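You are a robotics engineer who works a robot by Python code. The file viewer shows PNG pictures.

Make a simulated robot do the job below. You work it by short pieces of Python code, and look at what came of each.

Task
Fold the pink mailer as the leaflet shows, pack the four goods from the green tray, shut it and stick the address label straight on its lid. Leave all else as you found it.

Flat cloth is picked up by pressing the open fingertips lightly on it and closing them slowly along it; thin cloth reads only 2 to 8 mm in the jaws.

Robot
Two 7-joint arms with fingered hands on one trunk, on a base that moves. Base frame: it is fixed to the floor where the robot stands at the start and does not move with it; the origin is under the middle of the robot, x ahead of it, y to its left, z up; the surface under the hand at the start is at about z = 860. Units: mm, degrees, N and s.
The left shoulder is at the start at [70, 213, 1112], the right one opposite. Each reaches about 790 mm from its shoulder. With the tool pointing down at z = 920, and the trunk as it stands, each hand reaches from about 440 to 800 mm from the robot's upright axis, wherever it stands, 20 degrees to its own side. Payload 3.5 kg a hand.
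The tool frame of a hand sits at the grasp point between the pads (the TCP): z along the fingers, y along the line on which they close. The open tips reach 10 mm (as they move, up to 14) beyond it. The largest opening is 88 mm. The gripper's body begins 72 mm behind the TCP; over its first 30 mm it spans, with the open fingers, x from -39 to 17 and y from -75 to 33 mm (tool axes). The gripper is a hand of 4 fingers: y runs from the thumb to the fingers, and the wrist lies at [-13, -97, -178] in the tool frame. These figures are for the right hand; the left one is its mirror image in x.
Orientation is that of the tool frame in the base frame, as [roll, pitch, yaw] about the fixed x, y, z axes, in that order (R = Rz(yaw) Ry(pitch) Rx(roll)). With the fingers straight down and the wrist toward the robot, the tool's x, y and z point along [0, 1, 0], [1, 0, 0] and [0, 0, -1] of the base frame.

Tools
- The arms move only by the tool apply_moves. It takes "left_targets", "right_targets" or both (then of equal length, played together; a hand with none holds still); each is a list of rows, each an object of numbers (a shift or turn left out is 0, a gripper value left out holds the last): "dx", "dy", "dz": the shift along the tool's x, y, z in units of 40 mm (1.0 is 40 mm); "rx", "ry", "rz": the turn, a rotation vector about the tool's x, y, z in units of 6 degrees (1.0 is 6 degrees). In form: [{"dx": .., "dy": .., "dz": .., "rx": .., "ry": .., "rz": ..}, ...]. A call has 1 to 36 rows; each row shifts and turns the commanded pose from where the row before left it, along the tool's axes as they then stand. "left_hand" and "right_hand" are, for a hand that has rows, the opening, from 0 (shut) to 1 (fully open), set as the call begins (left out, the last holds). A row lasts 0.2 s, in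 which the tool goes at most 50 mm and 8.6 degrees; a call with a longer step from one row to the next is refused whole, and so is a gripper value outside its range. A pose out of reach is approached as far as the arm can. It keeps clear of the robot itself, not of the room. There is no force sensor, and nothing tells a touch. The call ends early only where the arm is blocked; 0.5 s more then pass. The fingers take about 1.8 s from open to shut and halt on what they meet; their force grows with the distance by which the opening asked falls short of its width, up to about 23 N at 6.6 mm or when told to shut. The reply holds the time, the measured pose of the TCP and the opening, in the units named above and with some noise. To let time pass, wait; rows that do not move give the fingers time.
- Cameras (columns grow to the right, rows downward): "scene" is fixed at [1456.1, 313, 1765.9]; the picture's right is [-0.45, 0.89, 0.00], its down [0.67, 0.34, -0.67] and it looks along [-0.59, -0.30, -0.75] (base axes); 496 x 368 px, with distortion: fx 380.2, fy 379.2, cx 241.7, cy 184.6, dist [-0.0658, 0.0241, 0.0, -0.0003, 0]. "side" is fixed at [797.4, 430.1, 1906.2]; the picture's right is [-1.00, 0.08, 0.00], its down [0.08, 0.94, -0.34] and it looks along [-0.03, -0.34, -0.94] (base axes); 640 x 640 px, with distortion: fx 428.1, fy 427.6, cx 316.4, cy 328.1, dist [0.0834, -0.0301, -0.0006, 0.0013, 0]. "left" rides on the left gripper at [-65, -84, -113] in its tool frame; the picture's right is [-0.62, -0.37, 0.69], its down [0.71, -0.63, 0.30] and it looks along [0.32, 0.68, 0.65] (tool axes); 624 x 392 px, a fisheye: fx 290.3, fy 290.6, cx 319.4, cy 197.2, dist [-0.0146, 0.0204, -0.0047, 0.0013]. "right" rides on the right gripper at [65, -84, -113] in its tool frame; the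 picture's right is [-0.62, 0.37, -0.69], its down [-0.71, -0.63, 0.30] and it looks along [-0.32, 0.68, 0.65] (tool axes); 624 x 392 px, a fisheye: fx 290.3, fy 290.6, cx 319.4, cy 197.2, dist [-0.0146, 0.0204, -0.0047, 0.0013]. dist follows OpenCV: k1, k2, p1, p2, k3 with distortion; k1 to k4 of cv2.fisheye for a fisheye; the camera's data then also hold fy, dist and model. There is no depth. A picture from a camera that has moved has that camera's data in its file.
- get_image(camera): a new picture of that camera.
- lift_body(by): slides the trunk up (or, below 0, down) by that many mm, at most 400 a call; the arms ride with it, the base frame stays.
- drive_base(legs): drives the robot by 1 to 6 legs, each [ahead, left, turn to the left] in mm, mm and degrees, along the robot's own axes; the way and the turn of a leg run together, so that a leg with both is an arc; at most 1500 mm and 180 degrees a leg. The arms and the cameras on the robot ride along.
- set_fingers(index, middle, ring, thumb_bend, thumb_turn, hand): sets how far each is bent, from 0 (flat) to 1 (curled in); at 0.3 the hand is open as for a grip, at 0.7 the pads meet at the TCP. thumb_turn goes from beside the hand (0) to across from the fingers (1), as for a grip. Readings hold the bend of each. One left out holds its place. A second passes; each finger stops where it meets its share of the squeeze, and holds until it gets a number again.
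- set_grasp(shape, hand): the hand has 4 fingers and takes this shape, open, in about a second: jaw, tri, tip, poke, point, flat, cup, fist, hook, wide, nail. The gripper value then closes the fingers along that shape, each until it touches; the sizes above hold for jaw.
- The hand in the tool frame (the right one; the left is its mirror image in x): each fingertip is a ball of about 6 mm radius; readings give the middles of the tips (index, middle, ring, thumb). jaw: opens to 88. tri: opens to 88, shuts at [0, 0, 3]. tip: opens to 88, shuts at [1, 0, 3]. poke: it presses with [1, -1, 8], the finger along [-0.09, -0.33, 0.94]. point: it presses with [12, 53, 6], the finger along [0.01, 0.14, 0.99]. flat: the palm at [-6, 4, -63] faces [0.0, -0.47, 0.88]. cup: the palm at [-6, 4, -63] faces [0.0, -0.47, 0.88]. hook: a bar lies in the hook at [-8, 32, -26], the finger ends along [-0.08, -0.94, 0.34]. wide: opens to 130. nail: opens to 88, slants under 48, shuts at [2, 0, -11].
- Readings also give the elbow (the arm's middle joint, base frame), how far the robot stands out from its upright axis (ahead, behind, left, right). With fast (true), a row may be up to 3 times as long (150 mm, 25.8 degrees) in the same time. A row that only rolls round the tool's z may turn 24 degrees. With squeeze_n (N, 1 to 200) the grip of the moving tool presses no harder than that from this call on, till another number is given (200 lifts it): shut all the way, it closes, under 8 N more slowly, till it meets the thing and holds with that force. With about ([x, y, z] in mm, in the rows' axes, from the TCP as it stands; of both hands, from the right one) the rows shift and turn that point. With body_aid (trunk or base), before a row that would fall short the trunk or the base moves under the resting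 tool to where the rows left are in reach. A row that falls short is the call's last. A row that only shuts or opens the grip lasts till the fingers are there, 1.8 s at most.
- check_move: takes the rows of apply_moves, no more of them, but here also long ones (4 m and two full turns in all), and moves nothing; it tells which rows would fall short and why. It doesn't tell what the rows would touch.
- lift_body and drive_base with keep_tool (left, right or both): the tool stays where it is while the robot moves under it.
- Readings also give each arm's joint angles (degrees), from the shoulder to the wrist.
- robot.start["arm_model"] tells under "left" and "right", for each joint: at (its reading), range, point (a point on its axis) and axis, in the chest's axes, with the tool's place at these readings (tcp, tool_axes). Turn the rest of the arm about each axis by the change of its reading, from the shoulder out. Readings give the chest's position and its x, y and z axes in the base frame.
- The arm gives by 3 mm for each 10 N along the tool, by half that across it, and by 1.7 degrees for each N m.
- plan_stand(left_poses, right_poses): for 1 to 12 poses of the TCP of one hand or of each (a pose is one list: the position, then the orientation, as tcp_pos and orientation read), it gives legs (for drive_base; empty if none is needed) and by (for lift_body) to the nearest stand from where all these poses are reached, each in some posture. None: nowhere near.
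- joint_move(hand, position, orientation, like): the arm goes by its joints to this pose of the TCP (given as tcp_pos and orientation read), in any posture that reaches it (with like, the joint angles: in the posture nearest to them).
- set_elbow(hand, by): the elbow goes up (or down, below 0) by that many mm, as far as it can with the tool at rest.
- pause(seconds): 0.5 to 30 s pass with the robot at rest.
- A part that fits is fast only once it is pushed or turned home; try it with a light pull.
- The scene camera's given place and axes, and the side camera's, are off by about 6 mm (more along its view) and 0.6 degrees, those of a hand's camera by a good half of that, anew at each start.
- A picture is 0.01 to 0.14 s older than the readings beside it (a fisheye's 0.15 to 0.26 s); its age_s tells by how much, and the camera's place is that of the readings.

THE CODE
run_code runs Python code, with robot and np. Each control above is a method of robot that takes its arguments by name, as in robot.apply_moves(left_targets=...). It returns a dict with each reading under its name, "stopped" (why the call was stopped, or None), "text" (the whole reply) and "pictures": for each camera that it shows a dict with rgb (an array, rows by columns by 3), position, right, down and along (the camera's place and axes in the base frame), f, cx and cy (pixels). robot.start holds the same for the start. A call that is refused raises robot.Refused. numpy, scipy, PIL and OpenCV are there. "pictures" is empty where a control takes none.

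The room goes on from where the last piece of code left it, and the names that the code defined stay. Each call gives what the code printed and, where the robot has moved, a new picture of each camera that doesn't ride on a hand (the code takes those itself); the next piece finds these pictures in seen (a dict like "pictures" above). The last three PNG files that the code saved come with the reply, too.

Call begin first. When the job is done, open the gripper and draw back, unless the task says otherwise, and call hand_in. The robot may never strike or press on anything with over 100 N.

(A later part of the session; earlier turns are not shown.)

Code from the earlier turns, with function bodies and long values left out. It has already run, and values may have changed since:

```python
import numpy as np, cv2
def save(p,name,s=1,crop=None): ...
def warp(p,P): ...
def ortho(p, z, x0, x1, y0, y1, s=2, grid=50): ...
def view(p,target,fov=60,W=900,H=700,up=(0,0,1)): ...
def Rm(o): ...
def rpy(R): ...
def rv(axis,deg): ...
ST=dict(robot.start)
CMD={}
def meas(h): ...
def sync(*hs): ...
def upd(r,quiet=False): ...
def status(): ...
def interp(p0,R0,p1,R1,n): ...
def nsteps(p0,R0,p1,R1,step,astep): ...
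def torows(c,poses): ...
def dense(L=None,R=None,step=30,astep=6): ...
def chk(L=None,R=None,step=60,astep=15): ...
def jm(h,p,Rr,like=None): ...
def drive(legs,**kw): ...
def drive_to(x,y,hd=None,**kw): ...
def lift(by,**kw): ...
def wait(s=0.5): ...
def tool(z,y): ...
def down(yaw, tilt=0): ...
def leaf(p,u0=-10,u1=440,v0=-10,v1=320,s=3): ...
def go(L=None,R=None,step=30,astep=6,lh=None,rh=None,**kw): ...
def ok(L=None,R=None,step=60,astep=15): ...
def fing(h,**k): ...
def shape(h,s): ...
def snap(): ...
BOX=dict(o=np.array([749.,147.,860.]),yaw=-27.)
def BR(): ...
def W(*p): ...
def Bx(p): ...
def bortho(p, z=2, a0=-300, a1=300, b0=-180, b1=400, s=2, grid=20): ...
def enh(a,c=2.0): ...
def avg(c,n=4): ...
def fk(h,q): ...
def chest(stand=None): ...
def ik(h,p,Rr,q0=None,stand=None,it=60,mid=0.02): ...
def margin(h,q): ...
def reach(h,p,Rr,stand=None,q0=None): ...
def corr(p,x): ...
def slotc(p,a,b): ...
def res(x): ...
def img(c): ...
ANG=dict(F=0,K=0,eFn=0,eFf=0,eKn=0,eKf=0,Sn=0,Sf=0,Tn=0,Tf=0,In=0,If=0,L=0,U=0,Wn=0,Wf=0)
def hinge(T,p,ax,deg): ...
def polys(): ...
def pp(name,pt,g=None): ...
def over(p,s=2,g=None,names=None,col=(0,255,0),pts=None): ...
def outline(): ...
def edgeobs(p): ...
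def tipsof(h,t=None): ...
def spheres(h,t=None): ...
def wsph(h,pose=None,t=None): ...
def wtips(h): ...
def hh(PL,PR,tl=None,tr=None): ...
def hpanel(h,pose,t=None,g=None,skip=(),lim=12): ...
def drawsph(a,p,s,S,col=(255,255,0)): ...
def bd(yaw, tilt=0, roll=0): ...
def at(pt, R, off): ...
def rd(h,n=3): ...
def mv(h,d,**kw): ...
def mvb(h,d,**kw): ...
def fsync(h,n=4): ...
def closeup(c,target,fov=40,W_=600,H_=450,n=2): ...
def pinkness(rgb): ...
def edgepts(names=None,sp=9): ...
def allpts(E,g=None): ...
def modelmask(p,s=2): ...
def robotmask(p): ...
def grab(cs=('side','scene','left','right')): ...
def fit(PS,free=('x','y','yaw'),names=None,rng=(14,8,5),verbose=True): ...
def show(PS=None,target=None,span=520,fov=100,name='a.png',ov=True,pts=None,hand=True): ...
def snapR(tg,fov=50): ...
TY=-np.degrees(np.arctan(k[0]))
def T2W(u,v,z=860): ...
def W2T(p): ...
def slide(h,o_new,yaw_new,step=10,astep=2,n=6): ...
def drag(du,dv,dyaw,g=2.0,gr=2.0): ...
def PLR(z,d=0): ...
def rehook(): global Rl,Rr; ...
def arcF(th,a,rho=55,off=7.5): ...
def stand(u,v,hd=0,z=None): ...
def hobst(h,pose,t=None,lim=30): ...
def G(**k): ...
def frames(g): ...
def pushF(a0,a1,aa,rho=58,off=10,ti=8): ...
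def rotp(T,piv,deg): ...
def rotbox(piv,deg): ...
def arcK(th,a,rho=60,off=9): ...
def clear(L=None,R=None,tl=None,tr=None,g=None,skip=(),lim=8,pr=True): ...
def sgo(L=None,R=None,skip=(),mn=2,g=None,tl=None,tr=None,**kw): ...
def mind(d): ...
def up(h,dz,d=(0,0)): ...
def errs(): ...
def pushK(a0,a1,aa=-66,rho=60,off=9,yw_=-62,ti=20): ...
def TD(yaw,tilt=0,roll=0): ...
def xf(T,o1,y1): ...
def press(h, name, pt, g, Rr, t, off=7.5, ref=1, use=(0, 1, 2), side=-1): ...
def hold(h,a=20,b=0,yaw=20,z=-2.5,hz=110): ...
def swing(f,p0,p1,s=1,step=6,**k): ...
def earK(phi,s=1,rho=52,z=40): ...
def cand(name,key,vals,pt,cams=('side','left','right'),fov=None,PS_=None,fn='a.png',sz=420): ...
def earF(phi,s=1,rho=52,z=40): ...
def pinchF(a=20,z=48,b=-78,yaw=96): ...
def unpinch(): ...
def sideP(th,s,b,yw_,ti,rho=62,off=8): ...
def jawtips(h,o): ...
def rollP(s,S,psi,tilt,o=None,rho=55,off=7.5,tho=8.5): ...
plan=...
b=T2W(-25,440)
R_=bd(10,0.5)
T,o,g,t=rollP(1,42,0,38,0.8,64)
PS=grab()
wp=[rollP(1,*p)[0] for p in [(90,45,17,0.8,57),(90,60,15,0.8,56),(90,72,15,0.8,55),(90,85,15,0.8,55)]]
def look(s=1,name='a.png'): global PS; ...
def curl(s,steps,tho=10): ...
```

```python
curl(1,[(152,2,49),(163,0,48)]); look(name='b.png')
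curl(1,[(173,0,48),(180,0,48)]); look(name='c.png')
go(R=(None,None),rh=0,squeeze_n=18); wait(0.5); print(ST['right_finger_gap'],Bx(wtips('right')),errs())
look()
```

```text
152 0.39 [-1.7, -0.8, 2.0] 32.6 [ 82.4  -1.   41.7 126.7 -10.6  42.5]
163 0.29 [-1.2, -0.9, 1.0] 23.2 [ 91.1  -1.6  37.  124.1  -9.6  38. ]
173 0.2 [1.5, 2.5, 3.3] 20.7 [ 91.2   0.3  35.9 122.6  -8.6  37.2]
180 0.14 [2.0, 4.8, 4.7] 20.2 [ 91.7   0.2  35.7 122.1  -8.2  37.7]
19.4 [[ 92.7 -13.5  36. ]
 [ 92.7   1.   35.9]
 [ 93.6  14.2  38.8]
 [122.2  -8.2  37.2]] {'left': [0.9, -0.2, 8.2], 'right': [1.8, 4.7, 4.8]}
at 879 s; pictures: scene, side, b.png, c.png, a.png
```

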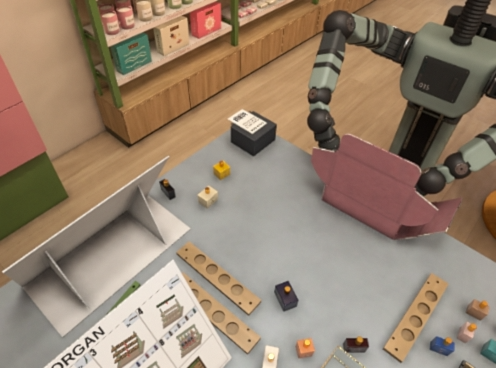

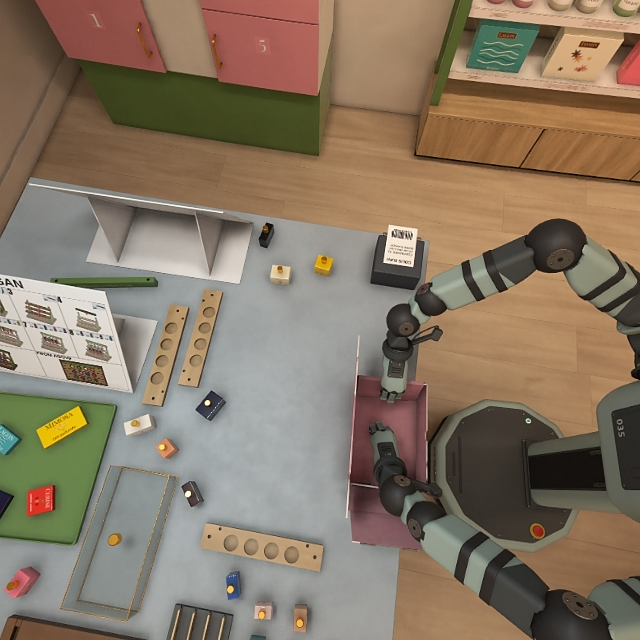

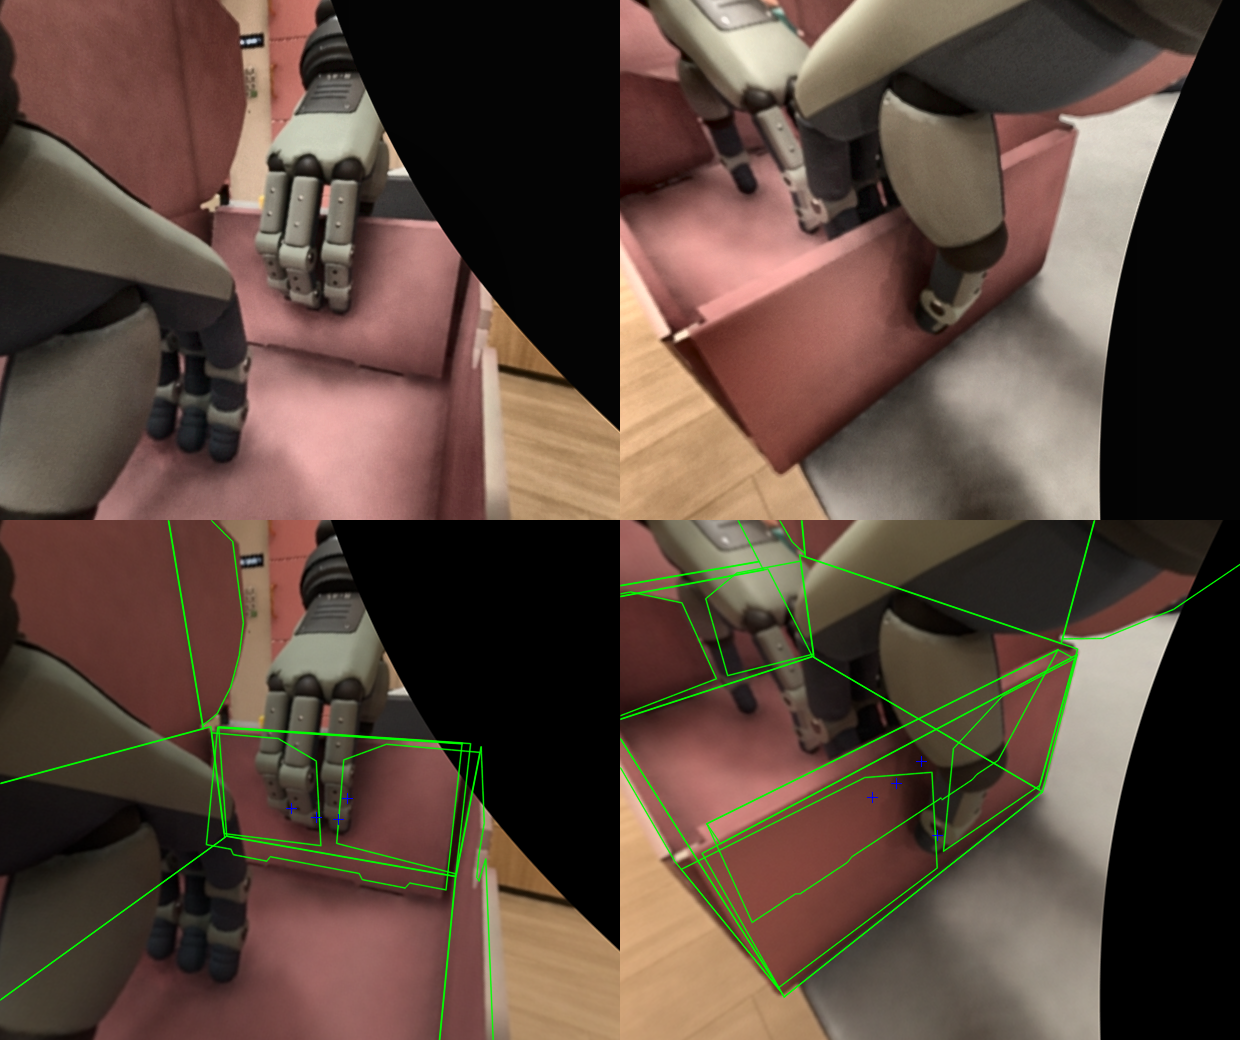

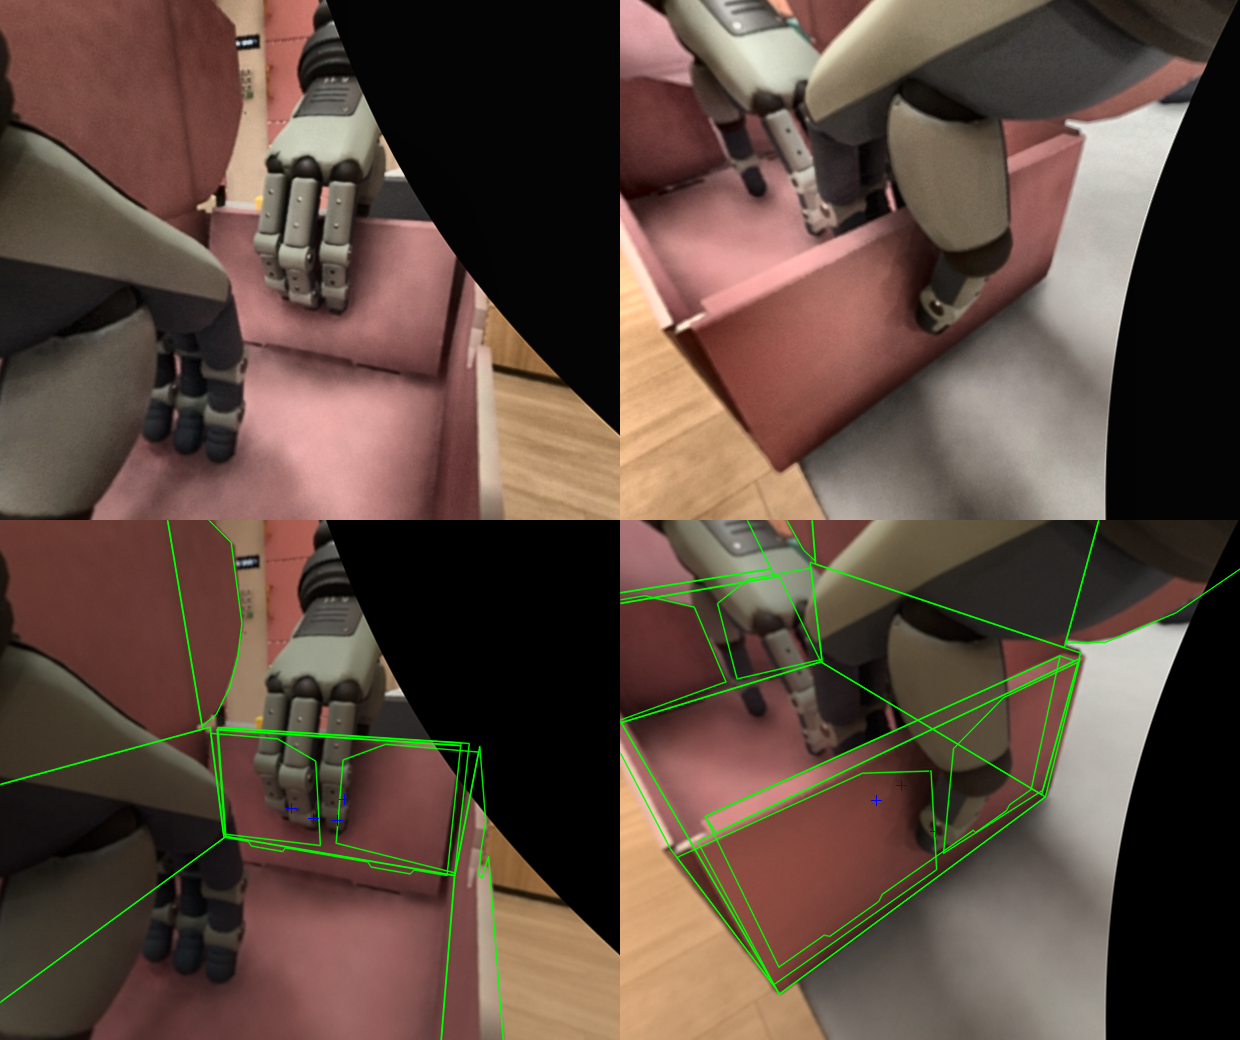

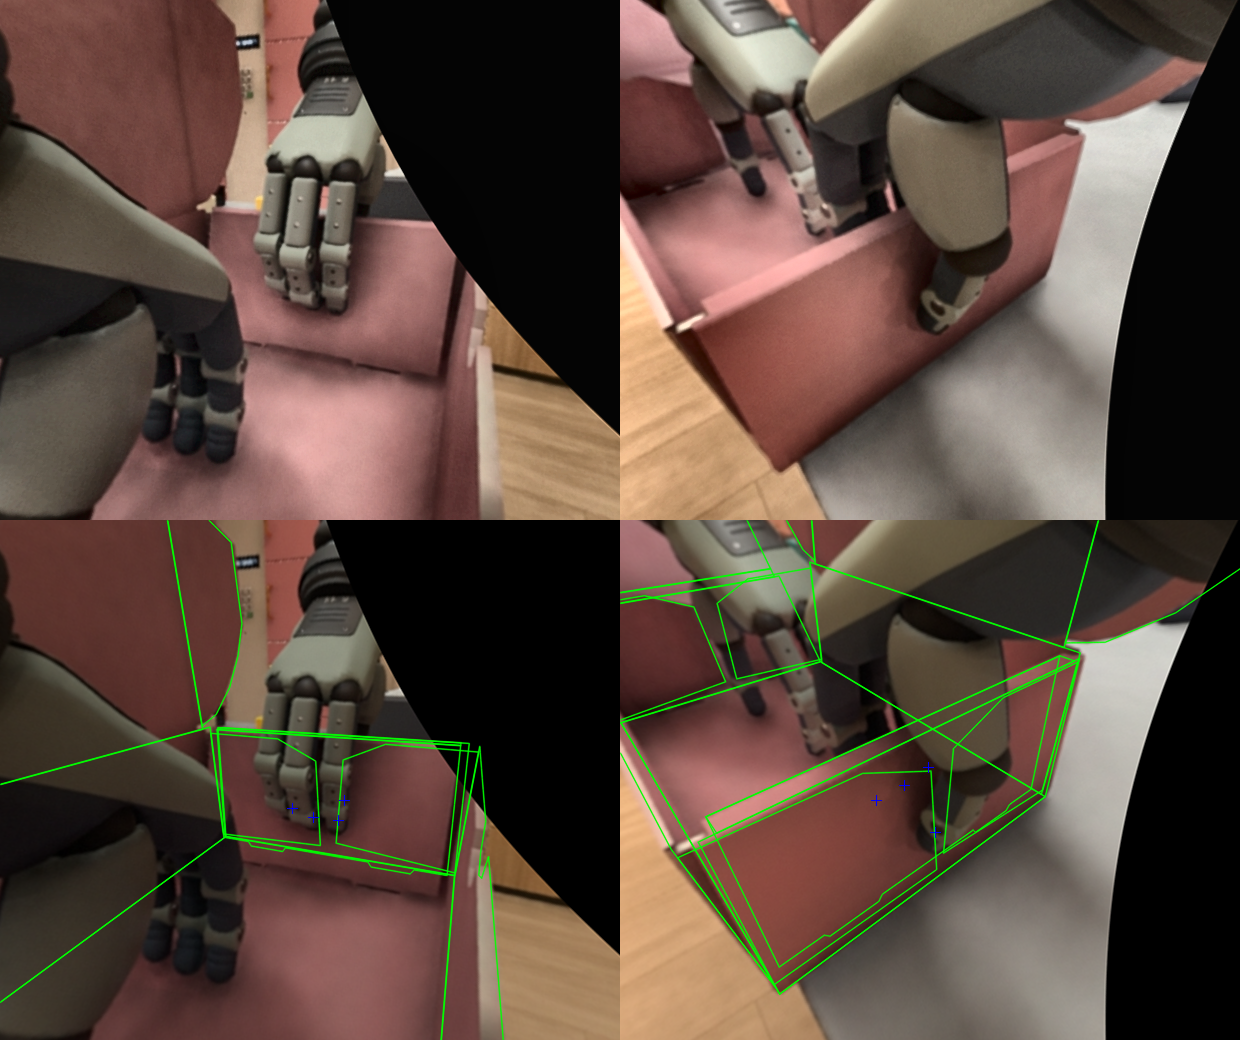

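```python
def tabview(s=1,name='a.png',n=4):
    o='left' if s>0 else 'right'; p=img(o); p['rgb']=np.mean([p['rgb']]+[img(o)['rgb'] for i in range(n-1)],0).astype(np.uint8)
    v=view(p,W(s*105,-15,15),42,1100,600); save(enh(v['rgb'],3),name); return v
v=tabview(name='b.png')
for i in range(4):
    mv('right',(0,0,2.0),step=2); wait(); print(ST['right_finger_gap'],Bx(wtips('right'))[[1,3]].ravel(),errs())
v=tabview()
```

```text
19.5 [ 93.8   1.1  38.  122.8  -7.9  38.9] {'left': [0.9, -0.2, 8.2], 'right': [1.7, 3.6, 4.9]}
19.2 [ 94.5  -2.1  38.6 123.3 -10.8  39.5] {'left': [0.9, -1.4, 7.4], 'right': [-1.2, 3.6, 3.5]}
19.2 [ 94.9  -2.   38.7 123.7 -10.7  39.7] {'left': [0.9, -1.4, 7.5], 'right': [-1.2, 3.2, 1.6]}
19.2 [ 95.1  -2.5  39.  123.9 -11.2  40.1] {'left': [0.8, -1.5, 7.5], 'right': [-1.7, 3.1, -0.0]}
at 883 s; pictures: scene, side, b.png, a.png
```

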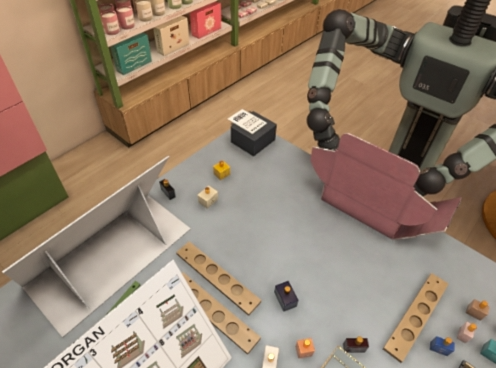

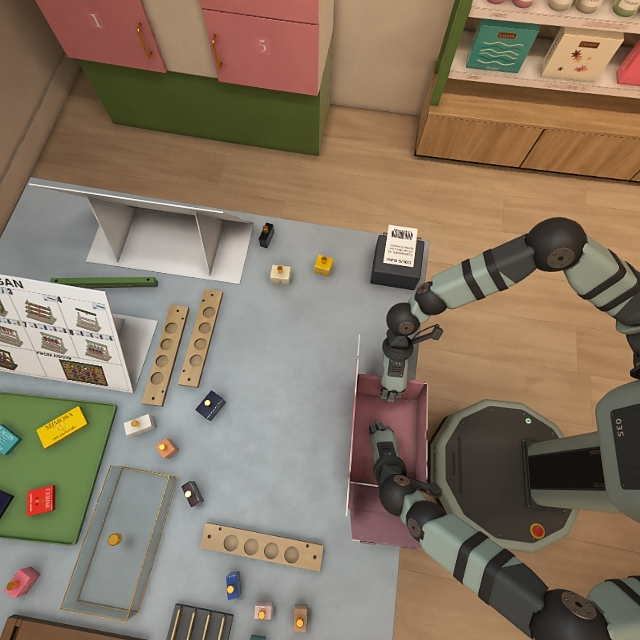

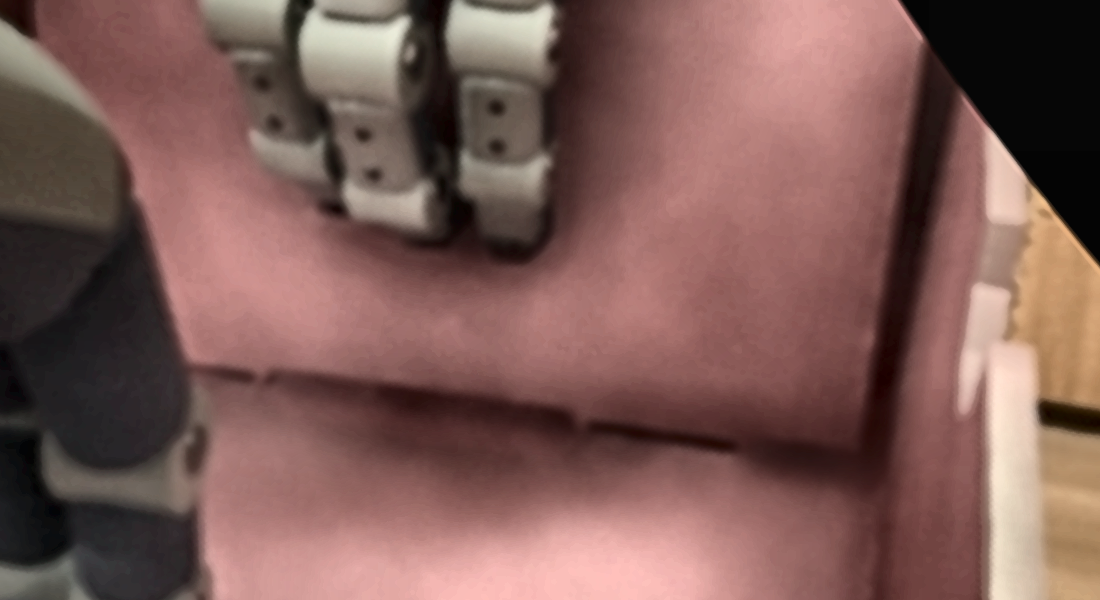

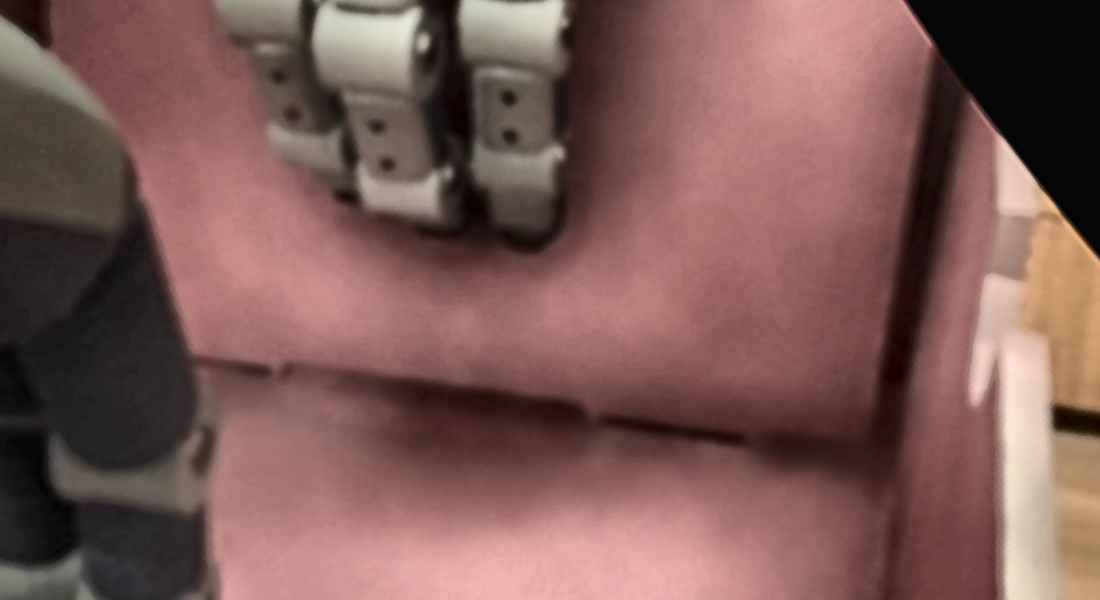

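```python
p0,R0_=CMD['right']
for ti in(3,6,9,12,15):
    go(R=(p0+[0,0,ti*0.15],R0_@rv([1,0,0],-ti)),rh=0,squeeze_n=200,astep=1.5); wait(); print(ti,round(float(np.degrees(np.arcsin(CMD['right'][1][2,1])))),ST['right_finger_gap'],Bx(wtips('right'))[[1,3]].ravel(),errs())
    if ST['right_finger_gap']<13: break
v=tabview(name='b.png'); look()
```

```text
3 3 14.2 [ 98.9  -1.9  39.2 124.8 -10.6  39.7] {'left': [1.1, -1.7, 7.5], 'right': [-1.2, 0.9, -1.4]}
6 6 12.8 [104.6   0.   39.2 124.7 -10.   39.8] {'left': [1.1, -1.8, 7.8], 'right': [-0.8, -1.5, -1.4]}
at 886 s; pictures: scene, side, b.png, a.png
```

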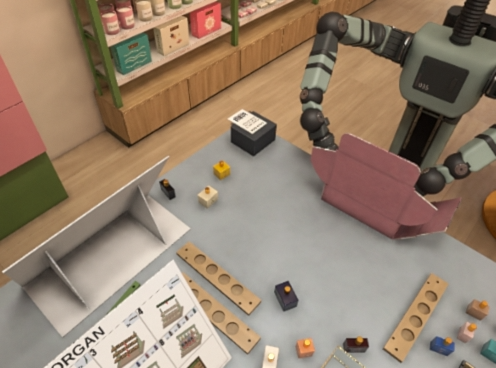

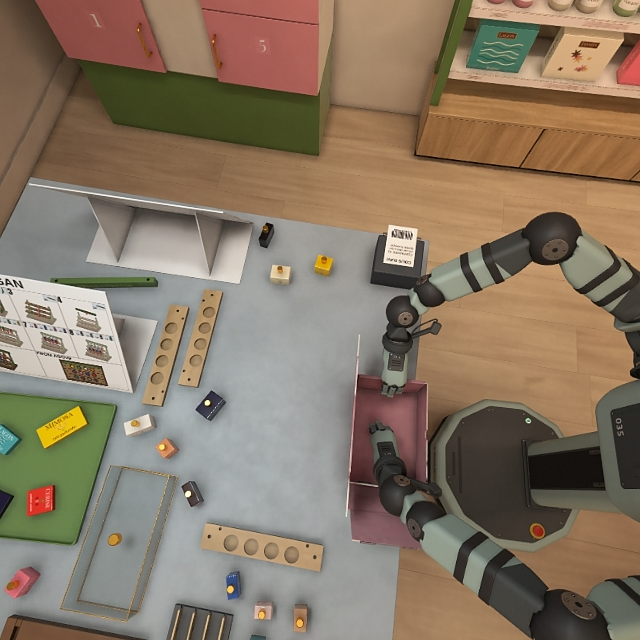

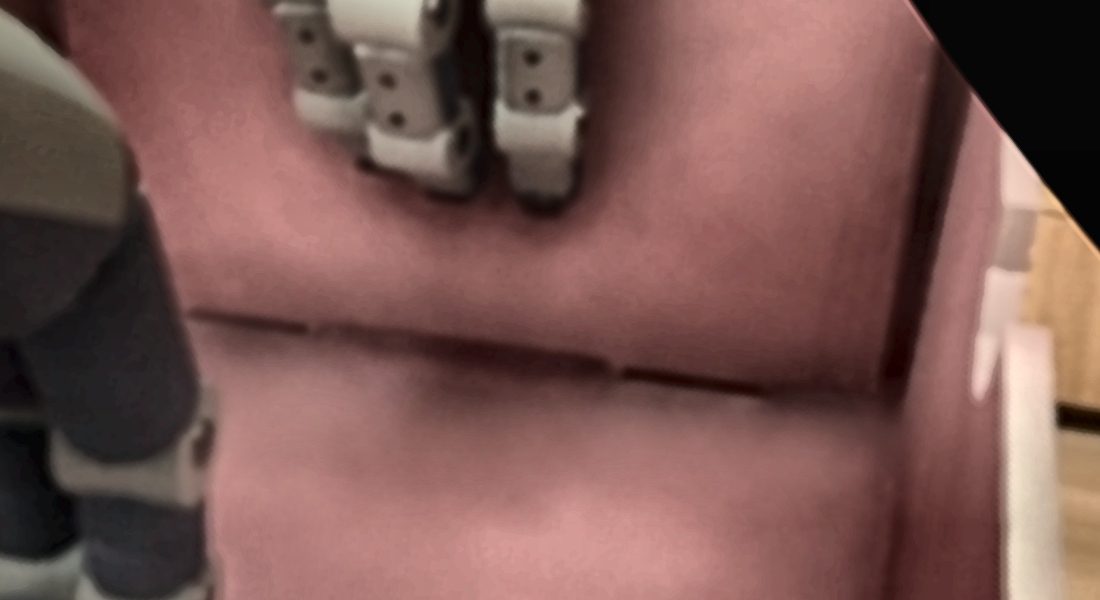

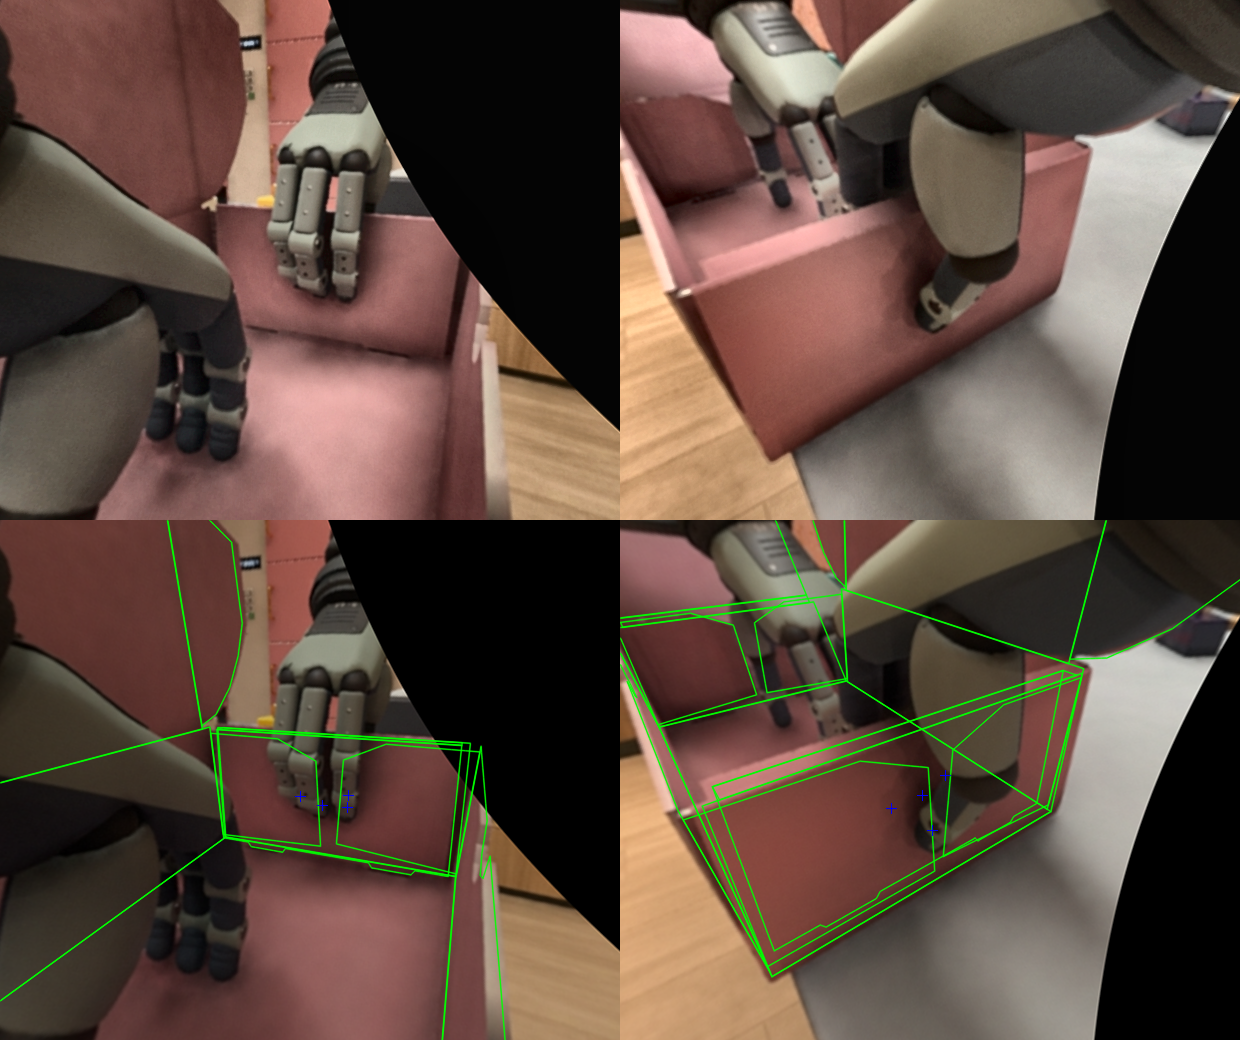

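```python
for ti in(3,0,-3):
    go(R=(p0+[0,0,ti*0.3],R0_@rv([1,0,0],-ti)),astep=1.5); wait(); print(ti,ST['right_finger_gap'],Bx(wtips('right'))[[1,3]].ravel(),errs())
v=tabview(name='b.png')
go(R=(p0,R0_)); go(R=(None,None),rh=0.25); wait(); print(ST['right_finger_gap'],Bx(wtips('right'))[[1,3]].ravel(),errs())
v=tabview(name='c.png'); look()
```

```text
3 6.7 [106.9   1.2  38.7 123.7  -8.4  38.3] {'left': [0.8, -1.7, 7.7], 'right': [1.5, -1.0, -1.6]}
0 6.6 [107.3  -0.7  37.8 124.1 -10.1  38.1] {'left': [1.1, -1.7, 7.5], 'right': [-0.4, -0.9, -1.1]}
-3 6.3 [107.    0.7  37.1 123.3  -8.8  38.5] {'left': [1.3, -1.6, 7.5], 'right': [1.1, -0.8, -0.5]}
24.6 [ 99.2   2.7  37.5 133.1  -7.7  38.6] {'left': [0.7, -1.5, 9.0], 'right': [1.6, -0.7, -1.4]}
at 894 s; pictures: scene, side, b.png, c.png, a.png
```

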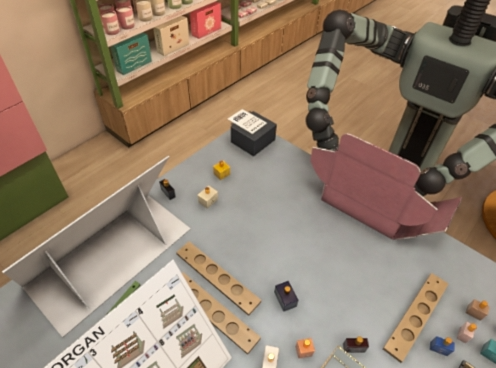

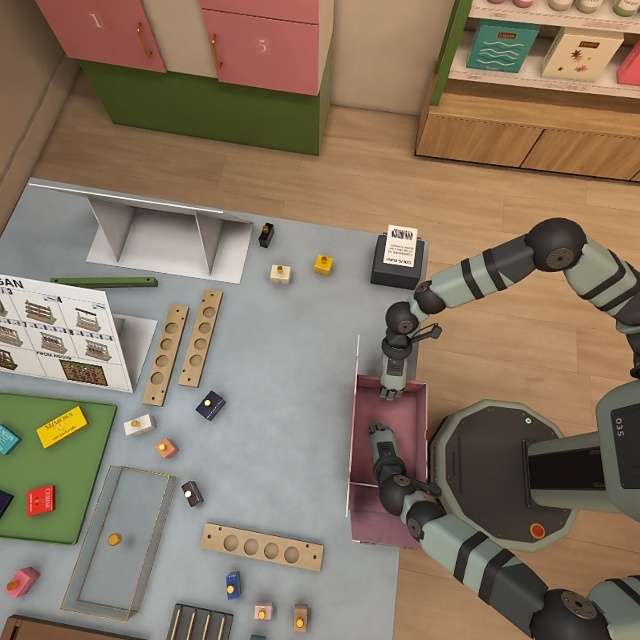

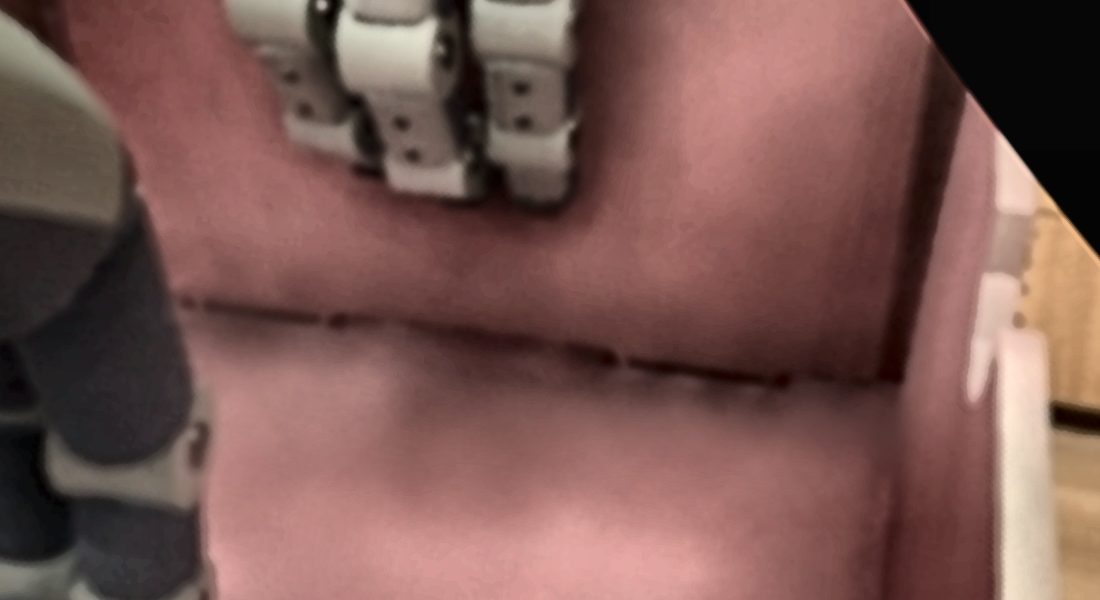

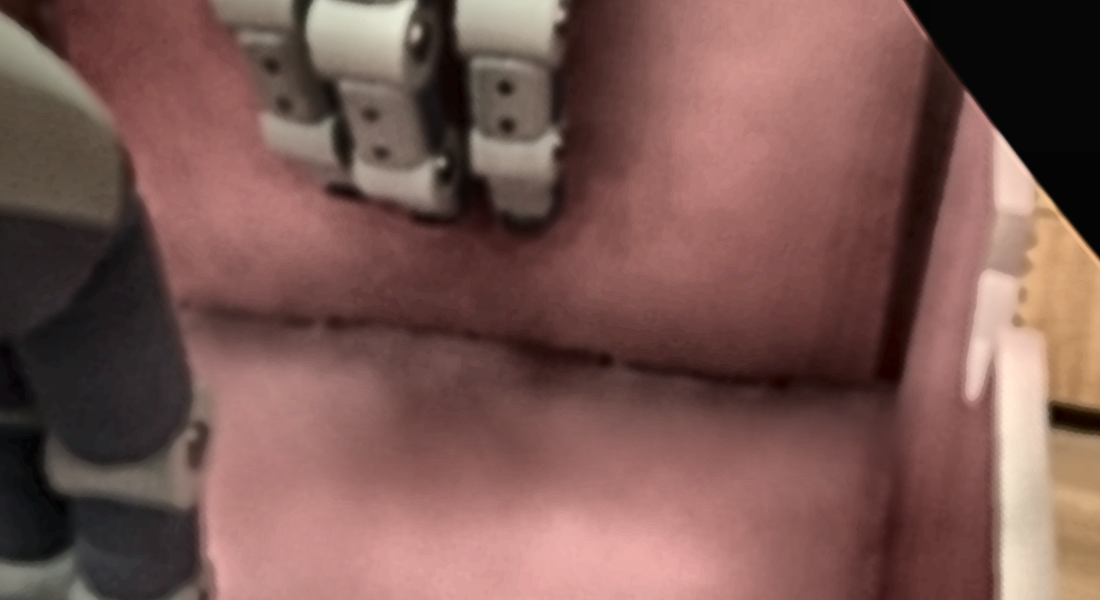

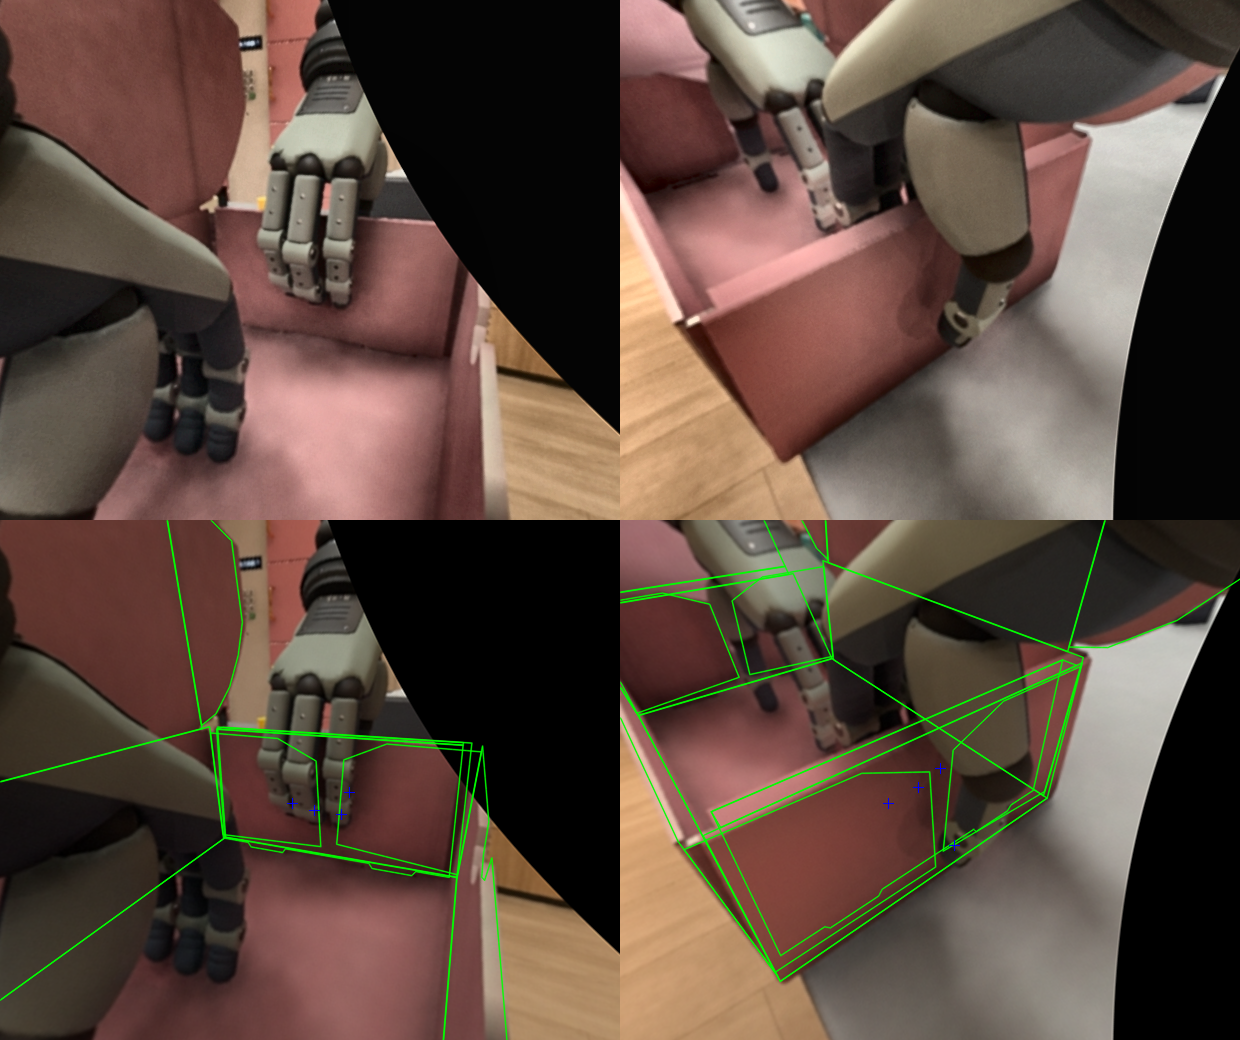

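```python
go(R=(None,None),rh=0.4); wait()
go(L=up('left',20),R=up('right',20),step=6); go(L=up('left',110,(0,-10)),R=up('right',70),step=25)
ANG.update(Sf=90,Tf=90,If=90,eFf=90,eKf=90)
sgo(L=(W(-250,-130,190),bd(15,25)),R=(W(120,-60,190),bd(170,0)),step=30,lh=0.8,rh=0.65)
b=T2W(-25,505); drive_to(b[0],b[1],TY+4); wait(0.5); fsync('left',2); fsync('right',2)
ANG['K']=89; PS=grab(); fit(PS,('x','y','yaw','Sf','Sn','K','L','F'),rng=(20,14,8,5)); show(PS,span=500)
HR=at((32,3,2),bd(170,0.5),(0,0,8)); tH=jawtips('right',0.65); print(hpanel('right',HR,tH),reach('right',*HR)[0])
for S_,psi,ti,o,rho in plan:
    T,o,g,t=rollP(-1,S_,psi,ti,o,rho); g['Sn']=max(S_,52)
    print(S_,psi,round(hh(T,HR,t,tH)),hobst('left',T,t),int(reach('left',*T)[0]))
```

```text
base [107.3, 497.9, -11.2]
fit {'x': (621.2, 0.2), 'y': (329.2, 0.3), 'yaw': (-100.7, 0.1), 'Sf': (89.1, 0.3), 'Sn': (51.0, 0.3), 'K': (86.6, 0.3), 'L': (-0.5, 0.4), 'F': (87.4, 1.1)} n [335, 168, 211, 140] med 0.41
{'base': (-0.4, 17)} 49.64788650682271
44 0 210 {} 46
52 0 199 {} 48
70 0 168 {} 56
89 0 131 {} 55
90 30 97 {} 53
90 60 68 {} 53
90 85 46 {} 51
90 100 39 {} 50
90 120 37 {} 47
90 140 41 {} 44
90 160 48 {} 42
90 180 59 {} 43
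at 906 s; pictures: scene, side, a.png
```

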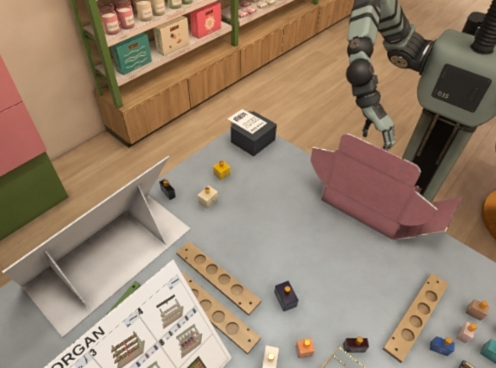

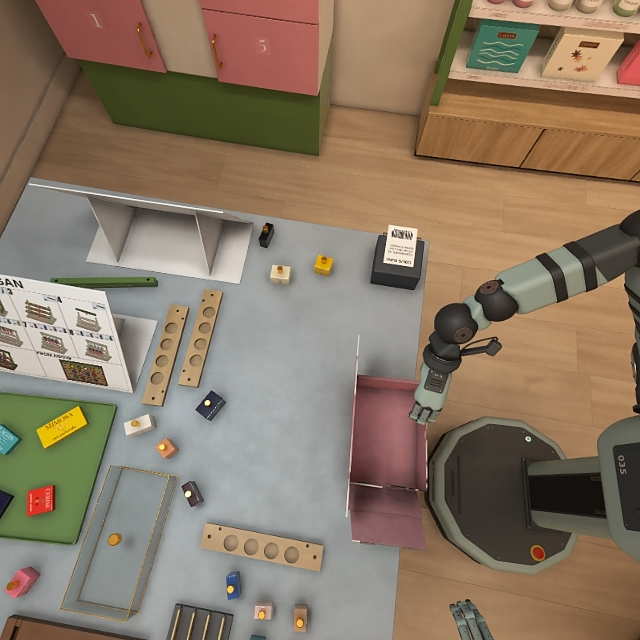

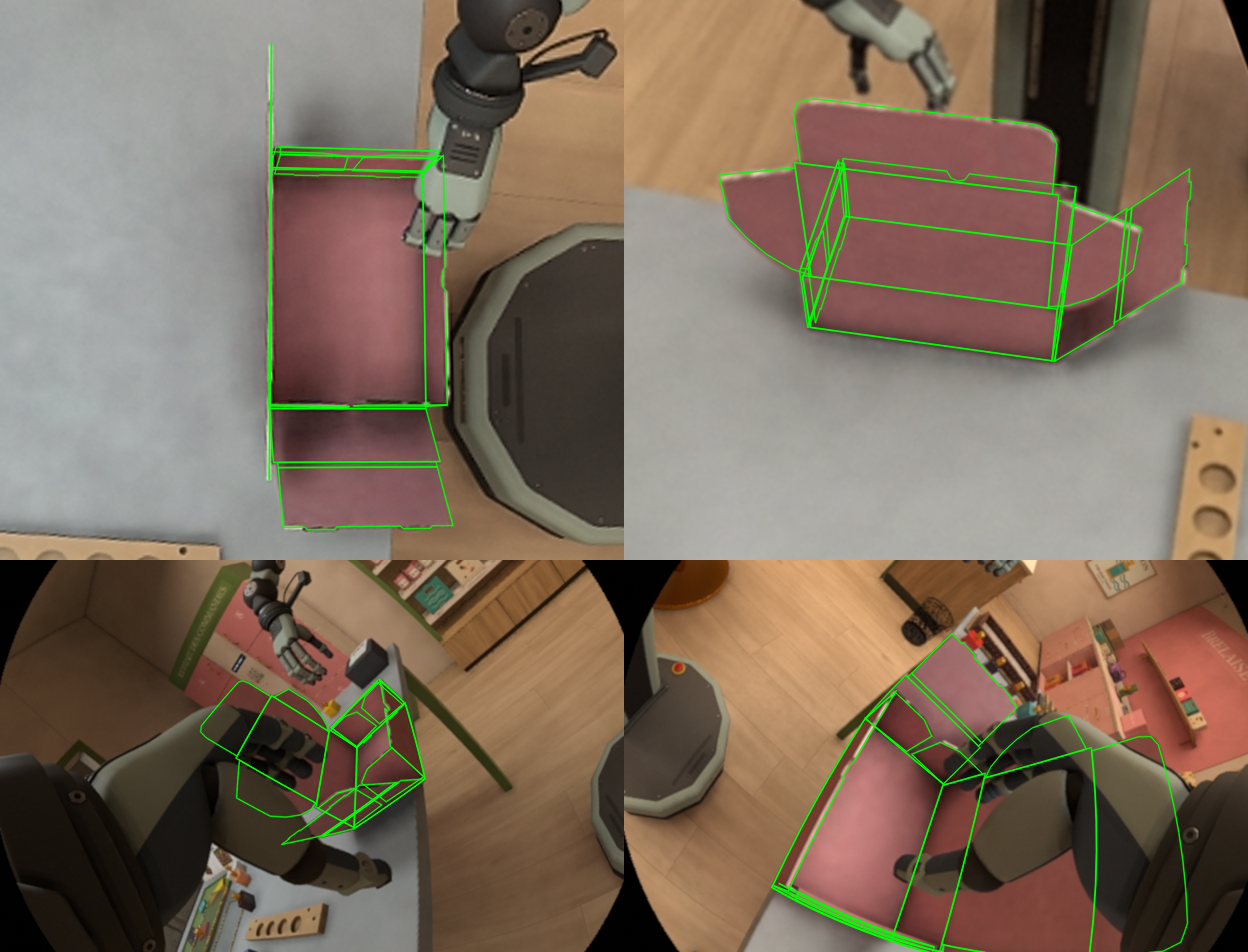

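```python
import inspect
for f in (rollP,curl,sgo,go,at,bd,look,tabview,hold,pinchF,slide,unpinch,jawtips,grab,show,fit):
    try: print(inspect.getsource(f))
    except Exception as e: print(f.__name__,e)
print(BOX,ANG)
status()
```

```text
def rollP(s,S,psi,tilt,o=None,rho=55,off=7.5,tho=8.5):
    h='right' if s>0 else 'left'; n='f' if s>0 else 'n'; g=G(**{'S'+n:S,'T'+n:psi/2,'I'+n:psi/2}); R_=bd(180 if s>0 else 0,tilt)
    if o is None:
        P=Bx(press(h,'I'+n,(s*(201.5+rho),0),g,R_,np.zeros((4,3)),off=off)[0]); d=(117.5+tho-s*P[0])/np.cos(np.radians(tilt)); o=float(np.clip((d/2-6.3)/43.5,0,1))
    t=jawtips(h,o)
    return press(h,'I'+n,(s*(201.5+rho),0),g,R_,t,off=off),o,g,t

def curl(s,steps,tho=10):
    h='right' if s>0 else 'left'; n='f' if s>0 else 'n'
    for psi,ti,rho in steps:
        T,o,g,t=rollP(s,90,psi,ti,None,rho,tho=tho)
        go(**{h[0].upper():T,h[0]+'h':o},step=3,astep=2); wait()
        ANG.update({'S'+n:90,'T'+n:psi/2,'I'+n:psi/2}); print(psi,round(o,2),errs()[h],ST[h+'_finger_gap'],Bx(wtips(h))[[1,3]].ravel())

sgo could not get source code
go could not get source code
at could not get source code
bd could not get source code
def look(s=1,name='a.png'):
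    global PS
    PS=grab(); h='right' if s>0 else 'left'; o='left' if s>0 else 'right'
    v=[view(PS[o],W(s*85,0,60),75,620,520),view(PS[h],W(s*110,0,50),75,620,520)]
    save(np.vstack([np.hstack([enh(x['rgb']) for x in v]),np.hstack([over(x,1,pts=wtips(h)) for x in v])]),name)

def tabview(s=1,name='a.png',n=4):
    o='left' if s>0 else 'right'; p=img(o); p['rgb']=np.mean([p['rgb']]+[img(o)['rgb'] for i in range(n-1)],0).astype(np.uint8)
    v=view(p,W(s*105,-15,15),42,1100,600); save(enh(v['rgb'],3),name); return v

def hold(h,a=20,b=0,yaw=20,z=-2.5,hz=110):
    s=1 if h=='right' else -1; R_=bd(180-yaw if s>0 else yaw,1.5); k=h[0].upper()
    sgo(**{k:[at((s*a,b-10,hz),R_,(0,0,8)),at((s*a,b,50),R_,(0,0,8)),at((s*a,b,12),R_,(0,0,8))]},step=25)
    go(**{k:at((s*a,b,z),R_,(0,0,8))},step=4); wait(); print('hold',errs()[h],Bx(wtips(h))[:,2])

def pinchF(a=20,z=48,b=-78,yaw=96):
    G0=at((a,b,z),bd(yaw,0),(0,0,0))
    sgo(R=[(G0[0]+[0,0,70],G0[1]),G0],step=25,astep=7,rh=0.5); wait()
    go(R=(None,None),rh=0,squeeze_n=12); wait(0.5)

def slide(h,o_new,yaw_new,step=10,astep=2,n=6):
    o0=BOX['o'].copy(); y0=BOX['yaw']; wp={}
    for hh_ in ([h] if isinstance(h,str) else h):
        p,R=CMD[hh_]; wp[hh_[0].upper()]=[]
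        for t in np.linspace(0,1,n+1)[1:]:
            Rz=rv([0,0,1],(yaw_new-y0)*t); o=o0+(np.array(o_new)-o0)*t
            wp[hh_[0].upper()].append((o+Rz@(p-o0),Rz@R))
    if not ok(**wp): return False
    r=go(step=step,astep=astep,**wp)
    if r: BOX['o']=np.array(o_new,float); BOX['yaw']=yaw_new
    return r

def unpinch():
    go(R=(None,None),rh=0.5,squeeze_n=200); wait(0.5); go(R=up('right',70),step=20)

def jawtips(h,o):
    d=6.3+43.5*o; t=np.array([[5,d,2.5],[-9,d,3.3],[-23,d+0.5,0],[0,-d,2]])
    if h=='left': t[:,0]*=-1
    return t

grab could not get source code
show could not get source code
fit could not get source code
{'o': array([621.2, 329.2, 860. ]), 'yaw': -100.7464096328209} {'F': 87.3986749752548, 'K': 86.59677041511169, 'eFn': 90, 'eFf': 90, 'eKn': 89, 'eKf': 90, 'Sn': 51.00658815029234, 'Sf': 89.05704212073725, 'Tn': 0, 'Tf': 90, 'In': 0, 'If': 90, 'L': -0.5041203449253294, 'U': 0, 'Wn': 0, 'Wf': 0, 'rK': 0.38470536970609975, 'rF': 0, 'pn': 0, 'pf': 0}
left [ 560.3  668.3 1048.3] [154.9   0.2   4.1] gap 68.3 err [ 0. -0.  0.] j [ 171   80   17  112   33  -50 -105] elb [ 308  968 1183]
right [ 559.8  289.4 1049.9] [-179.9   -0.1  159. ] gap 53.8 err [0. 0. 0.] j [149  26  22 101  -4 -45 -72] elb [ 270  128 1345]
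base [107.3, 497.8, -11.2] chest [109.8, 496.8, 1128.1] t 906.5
at 906 s; pictures: none, as the robot has not moved
```

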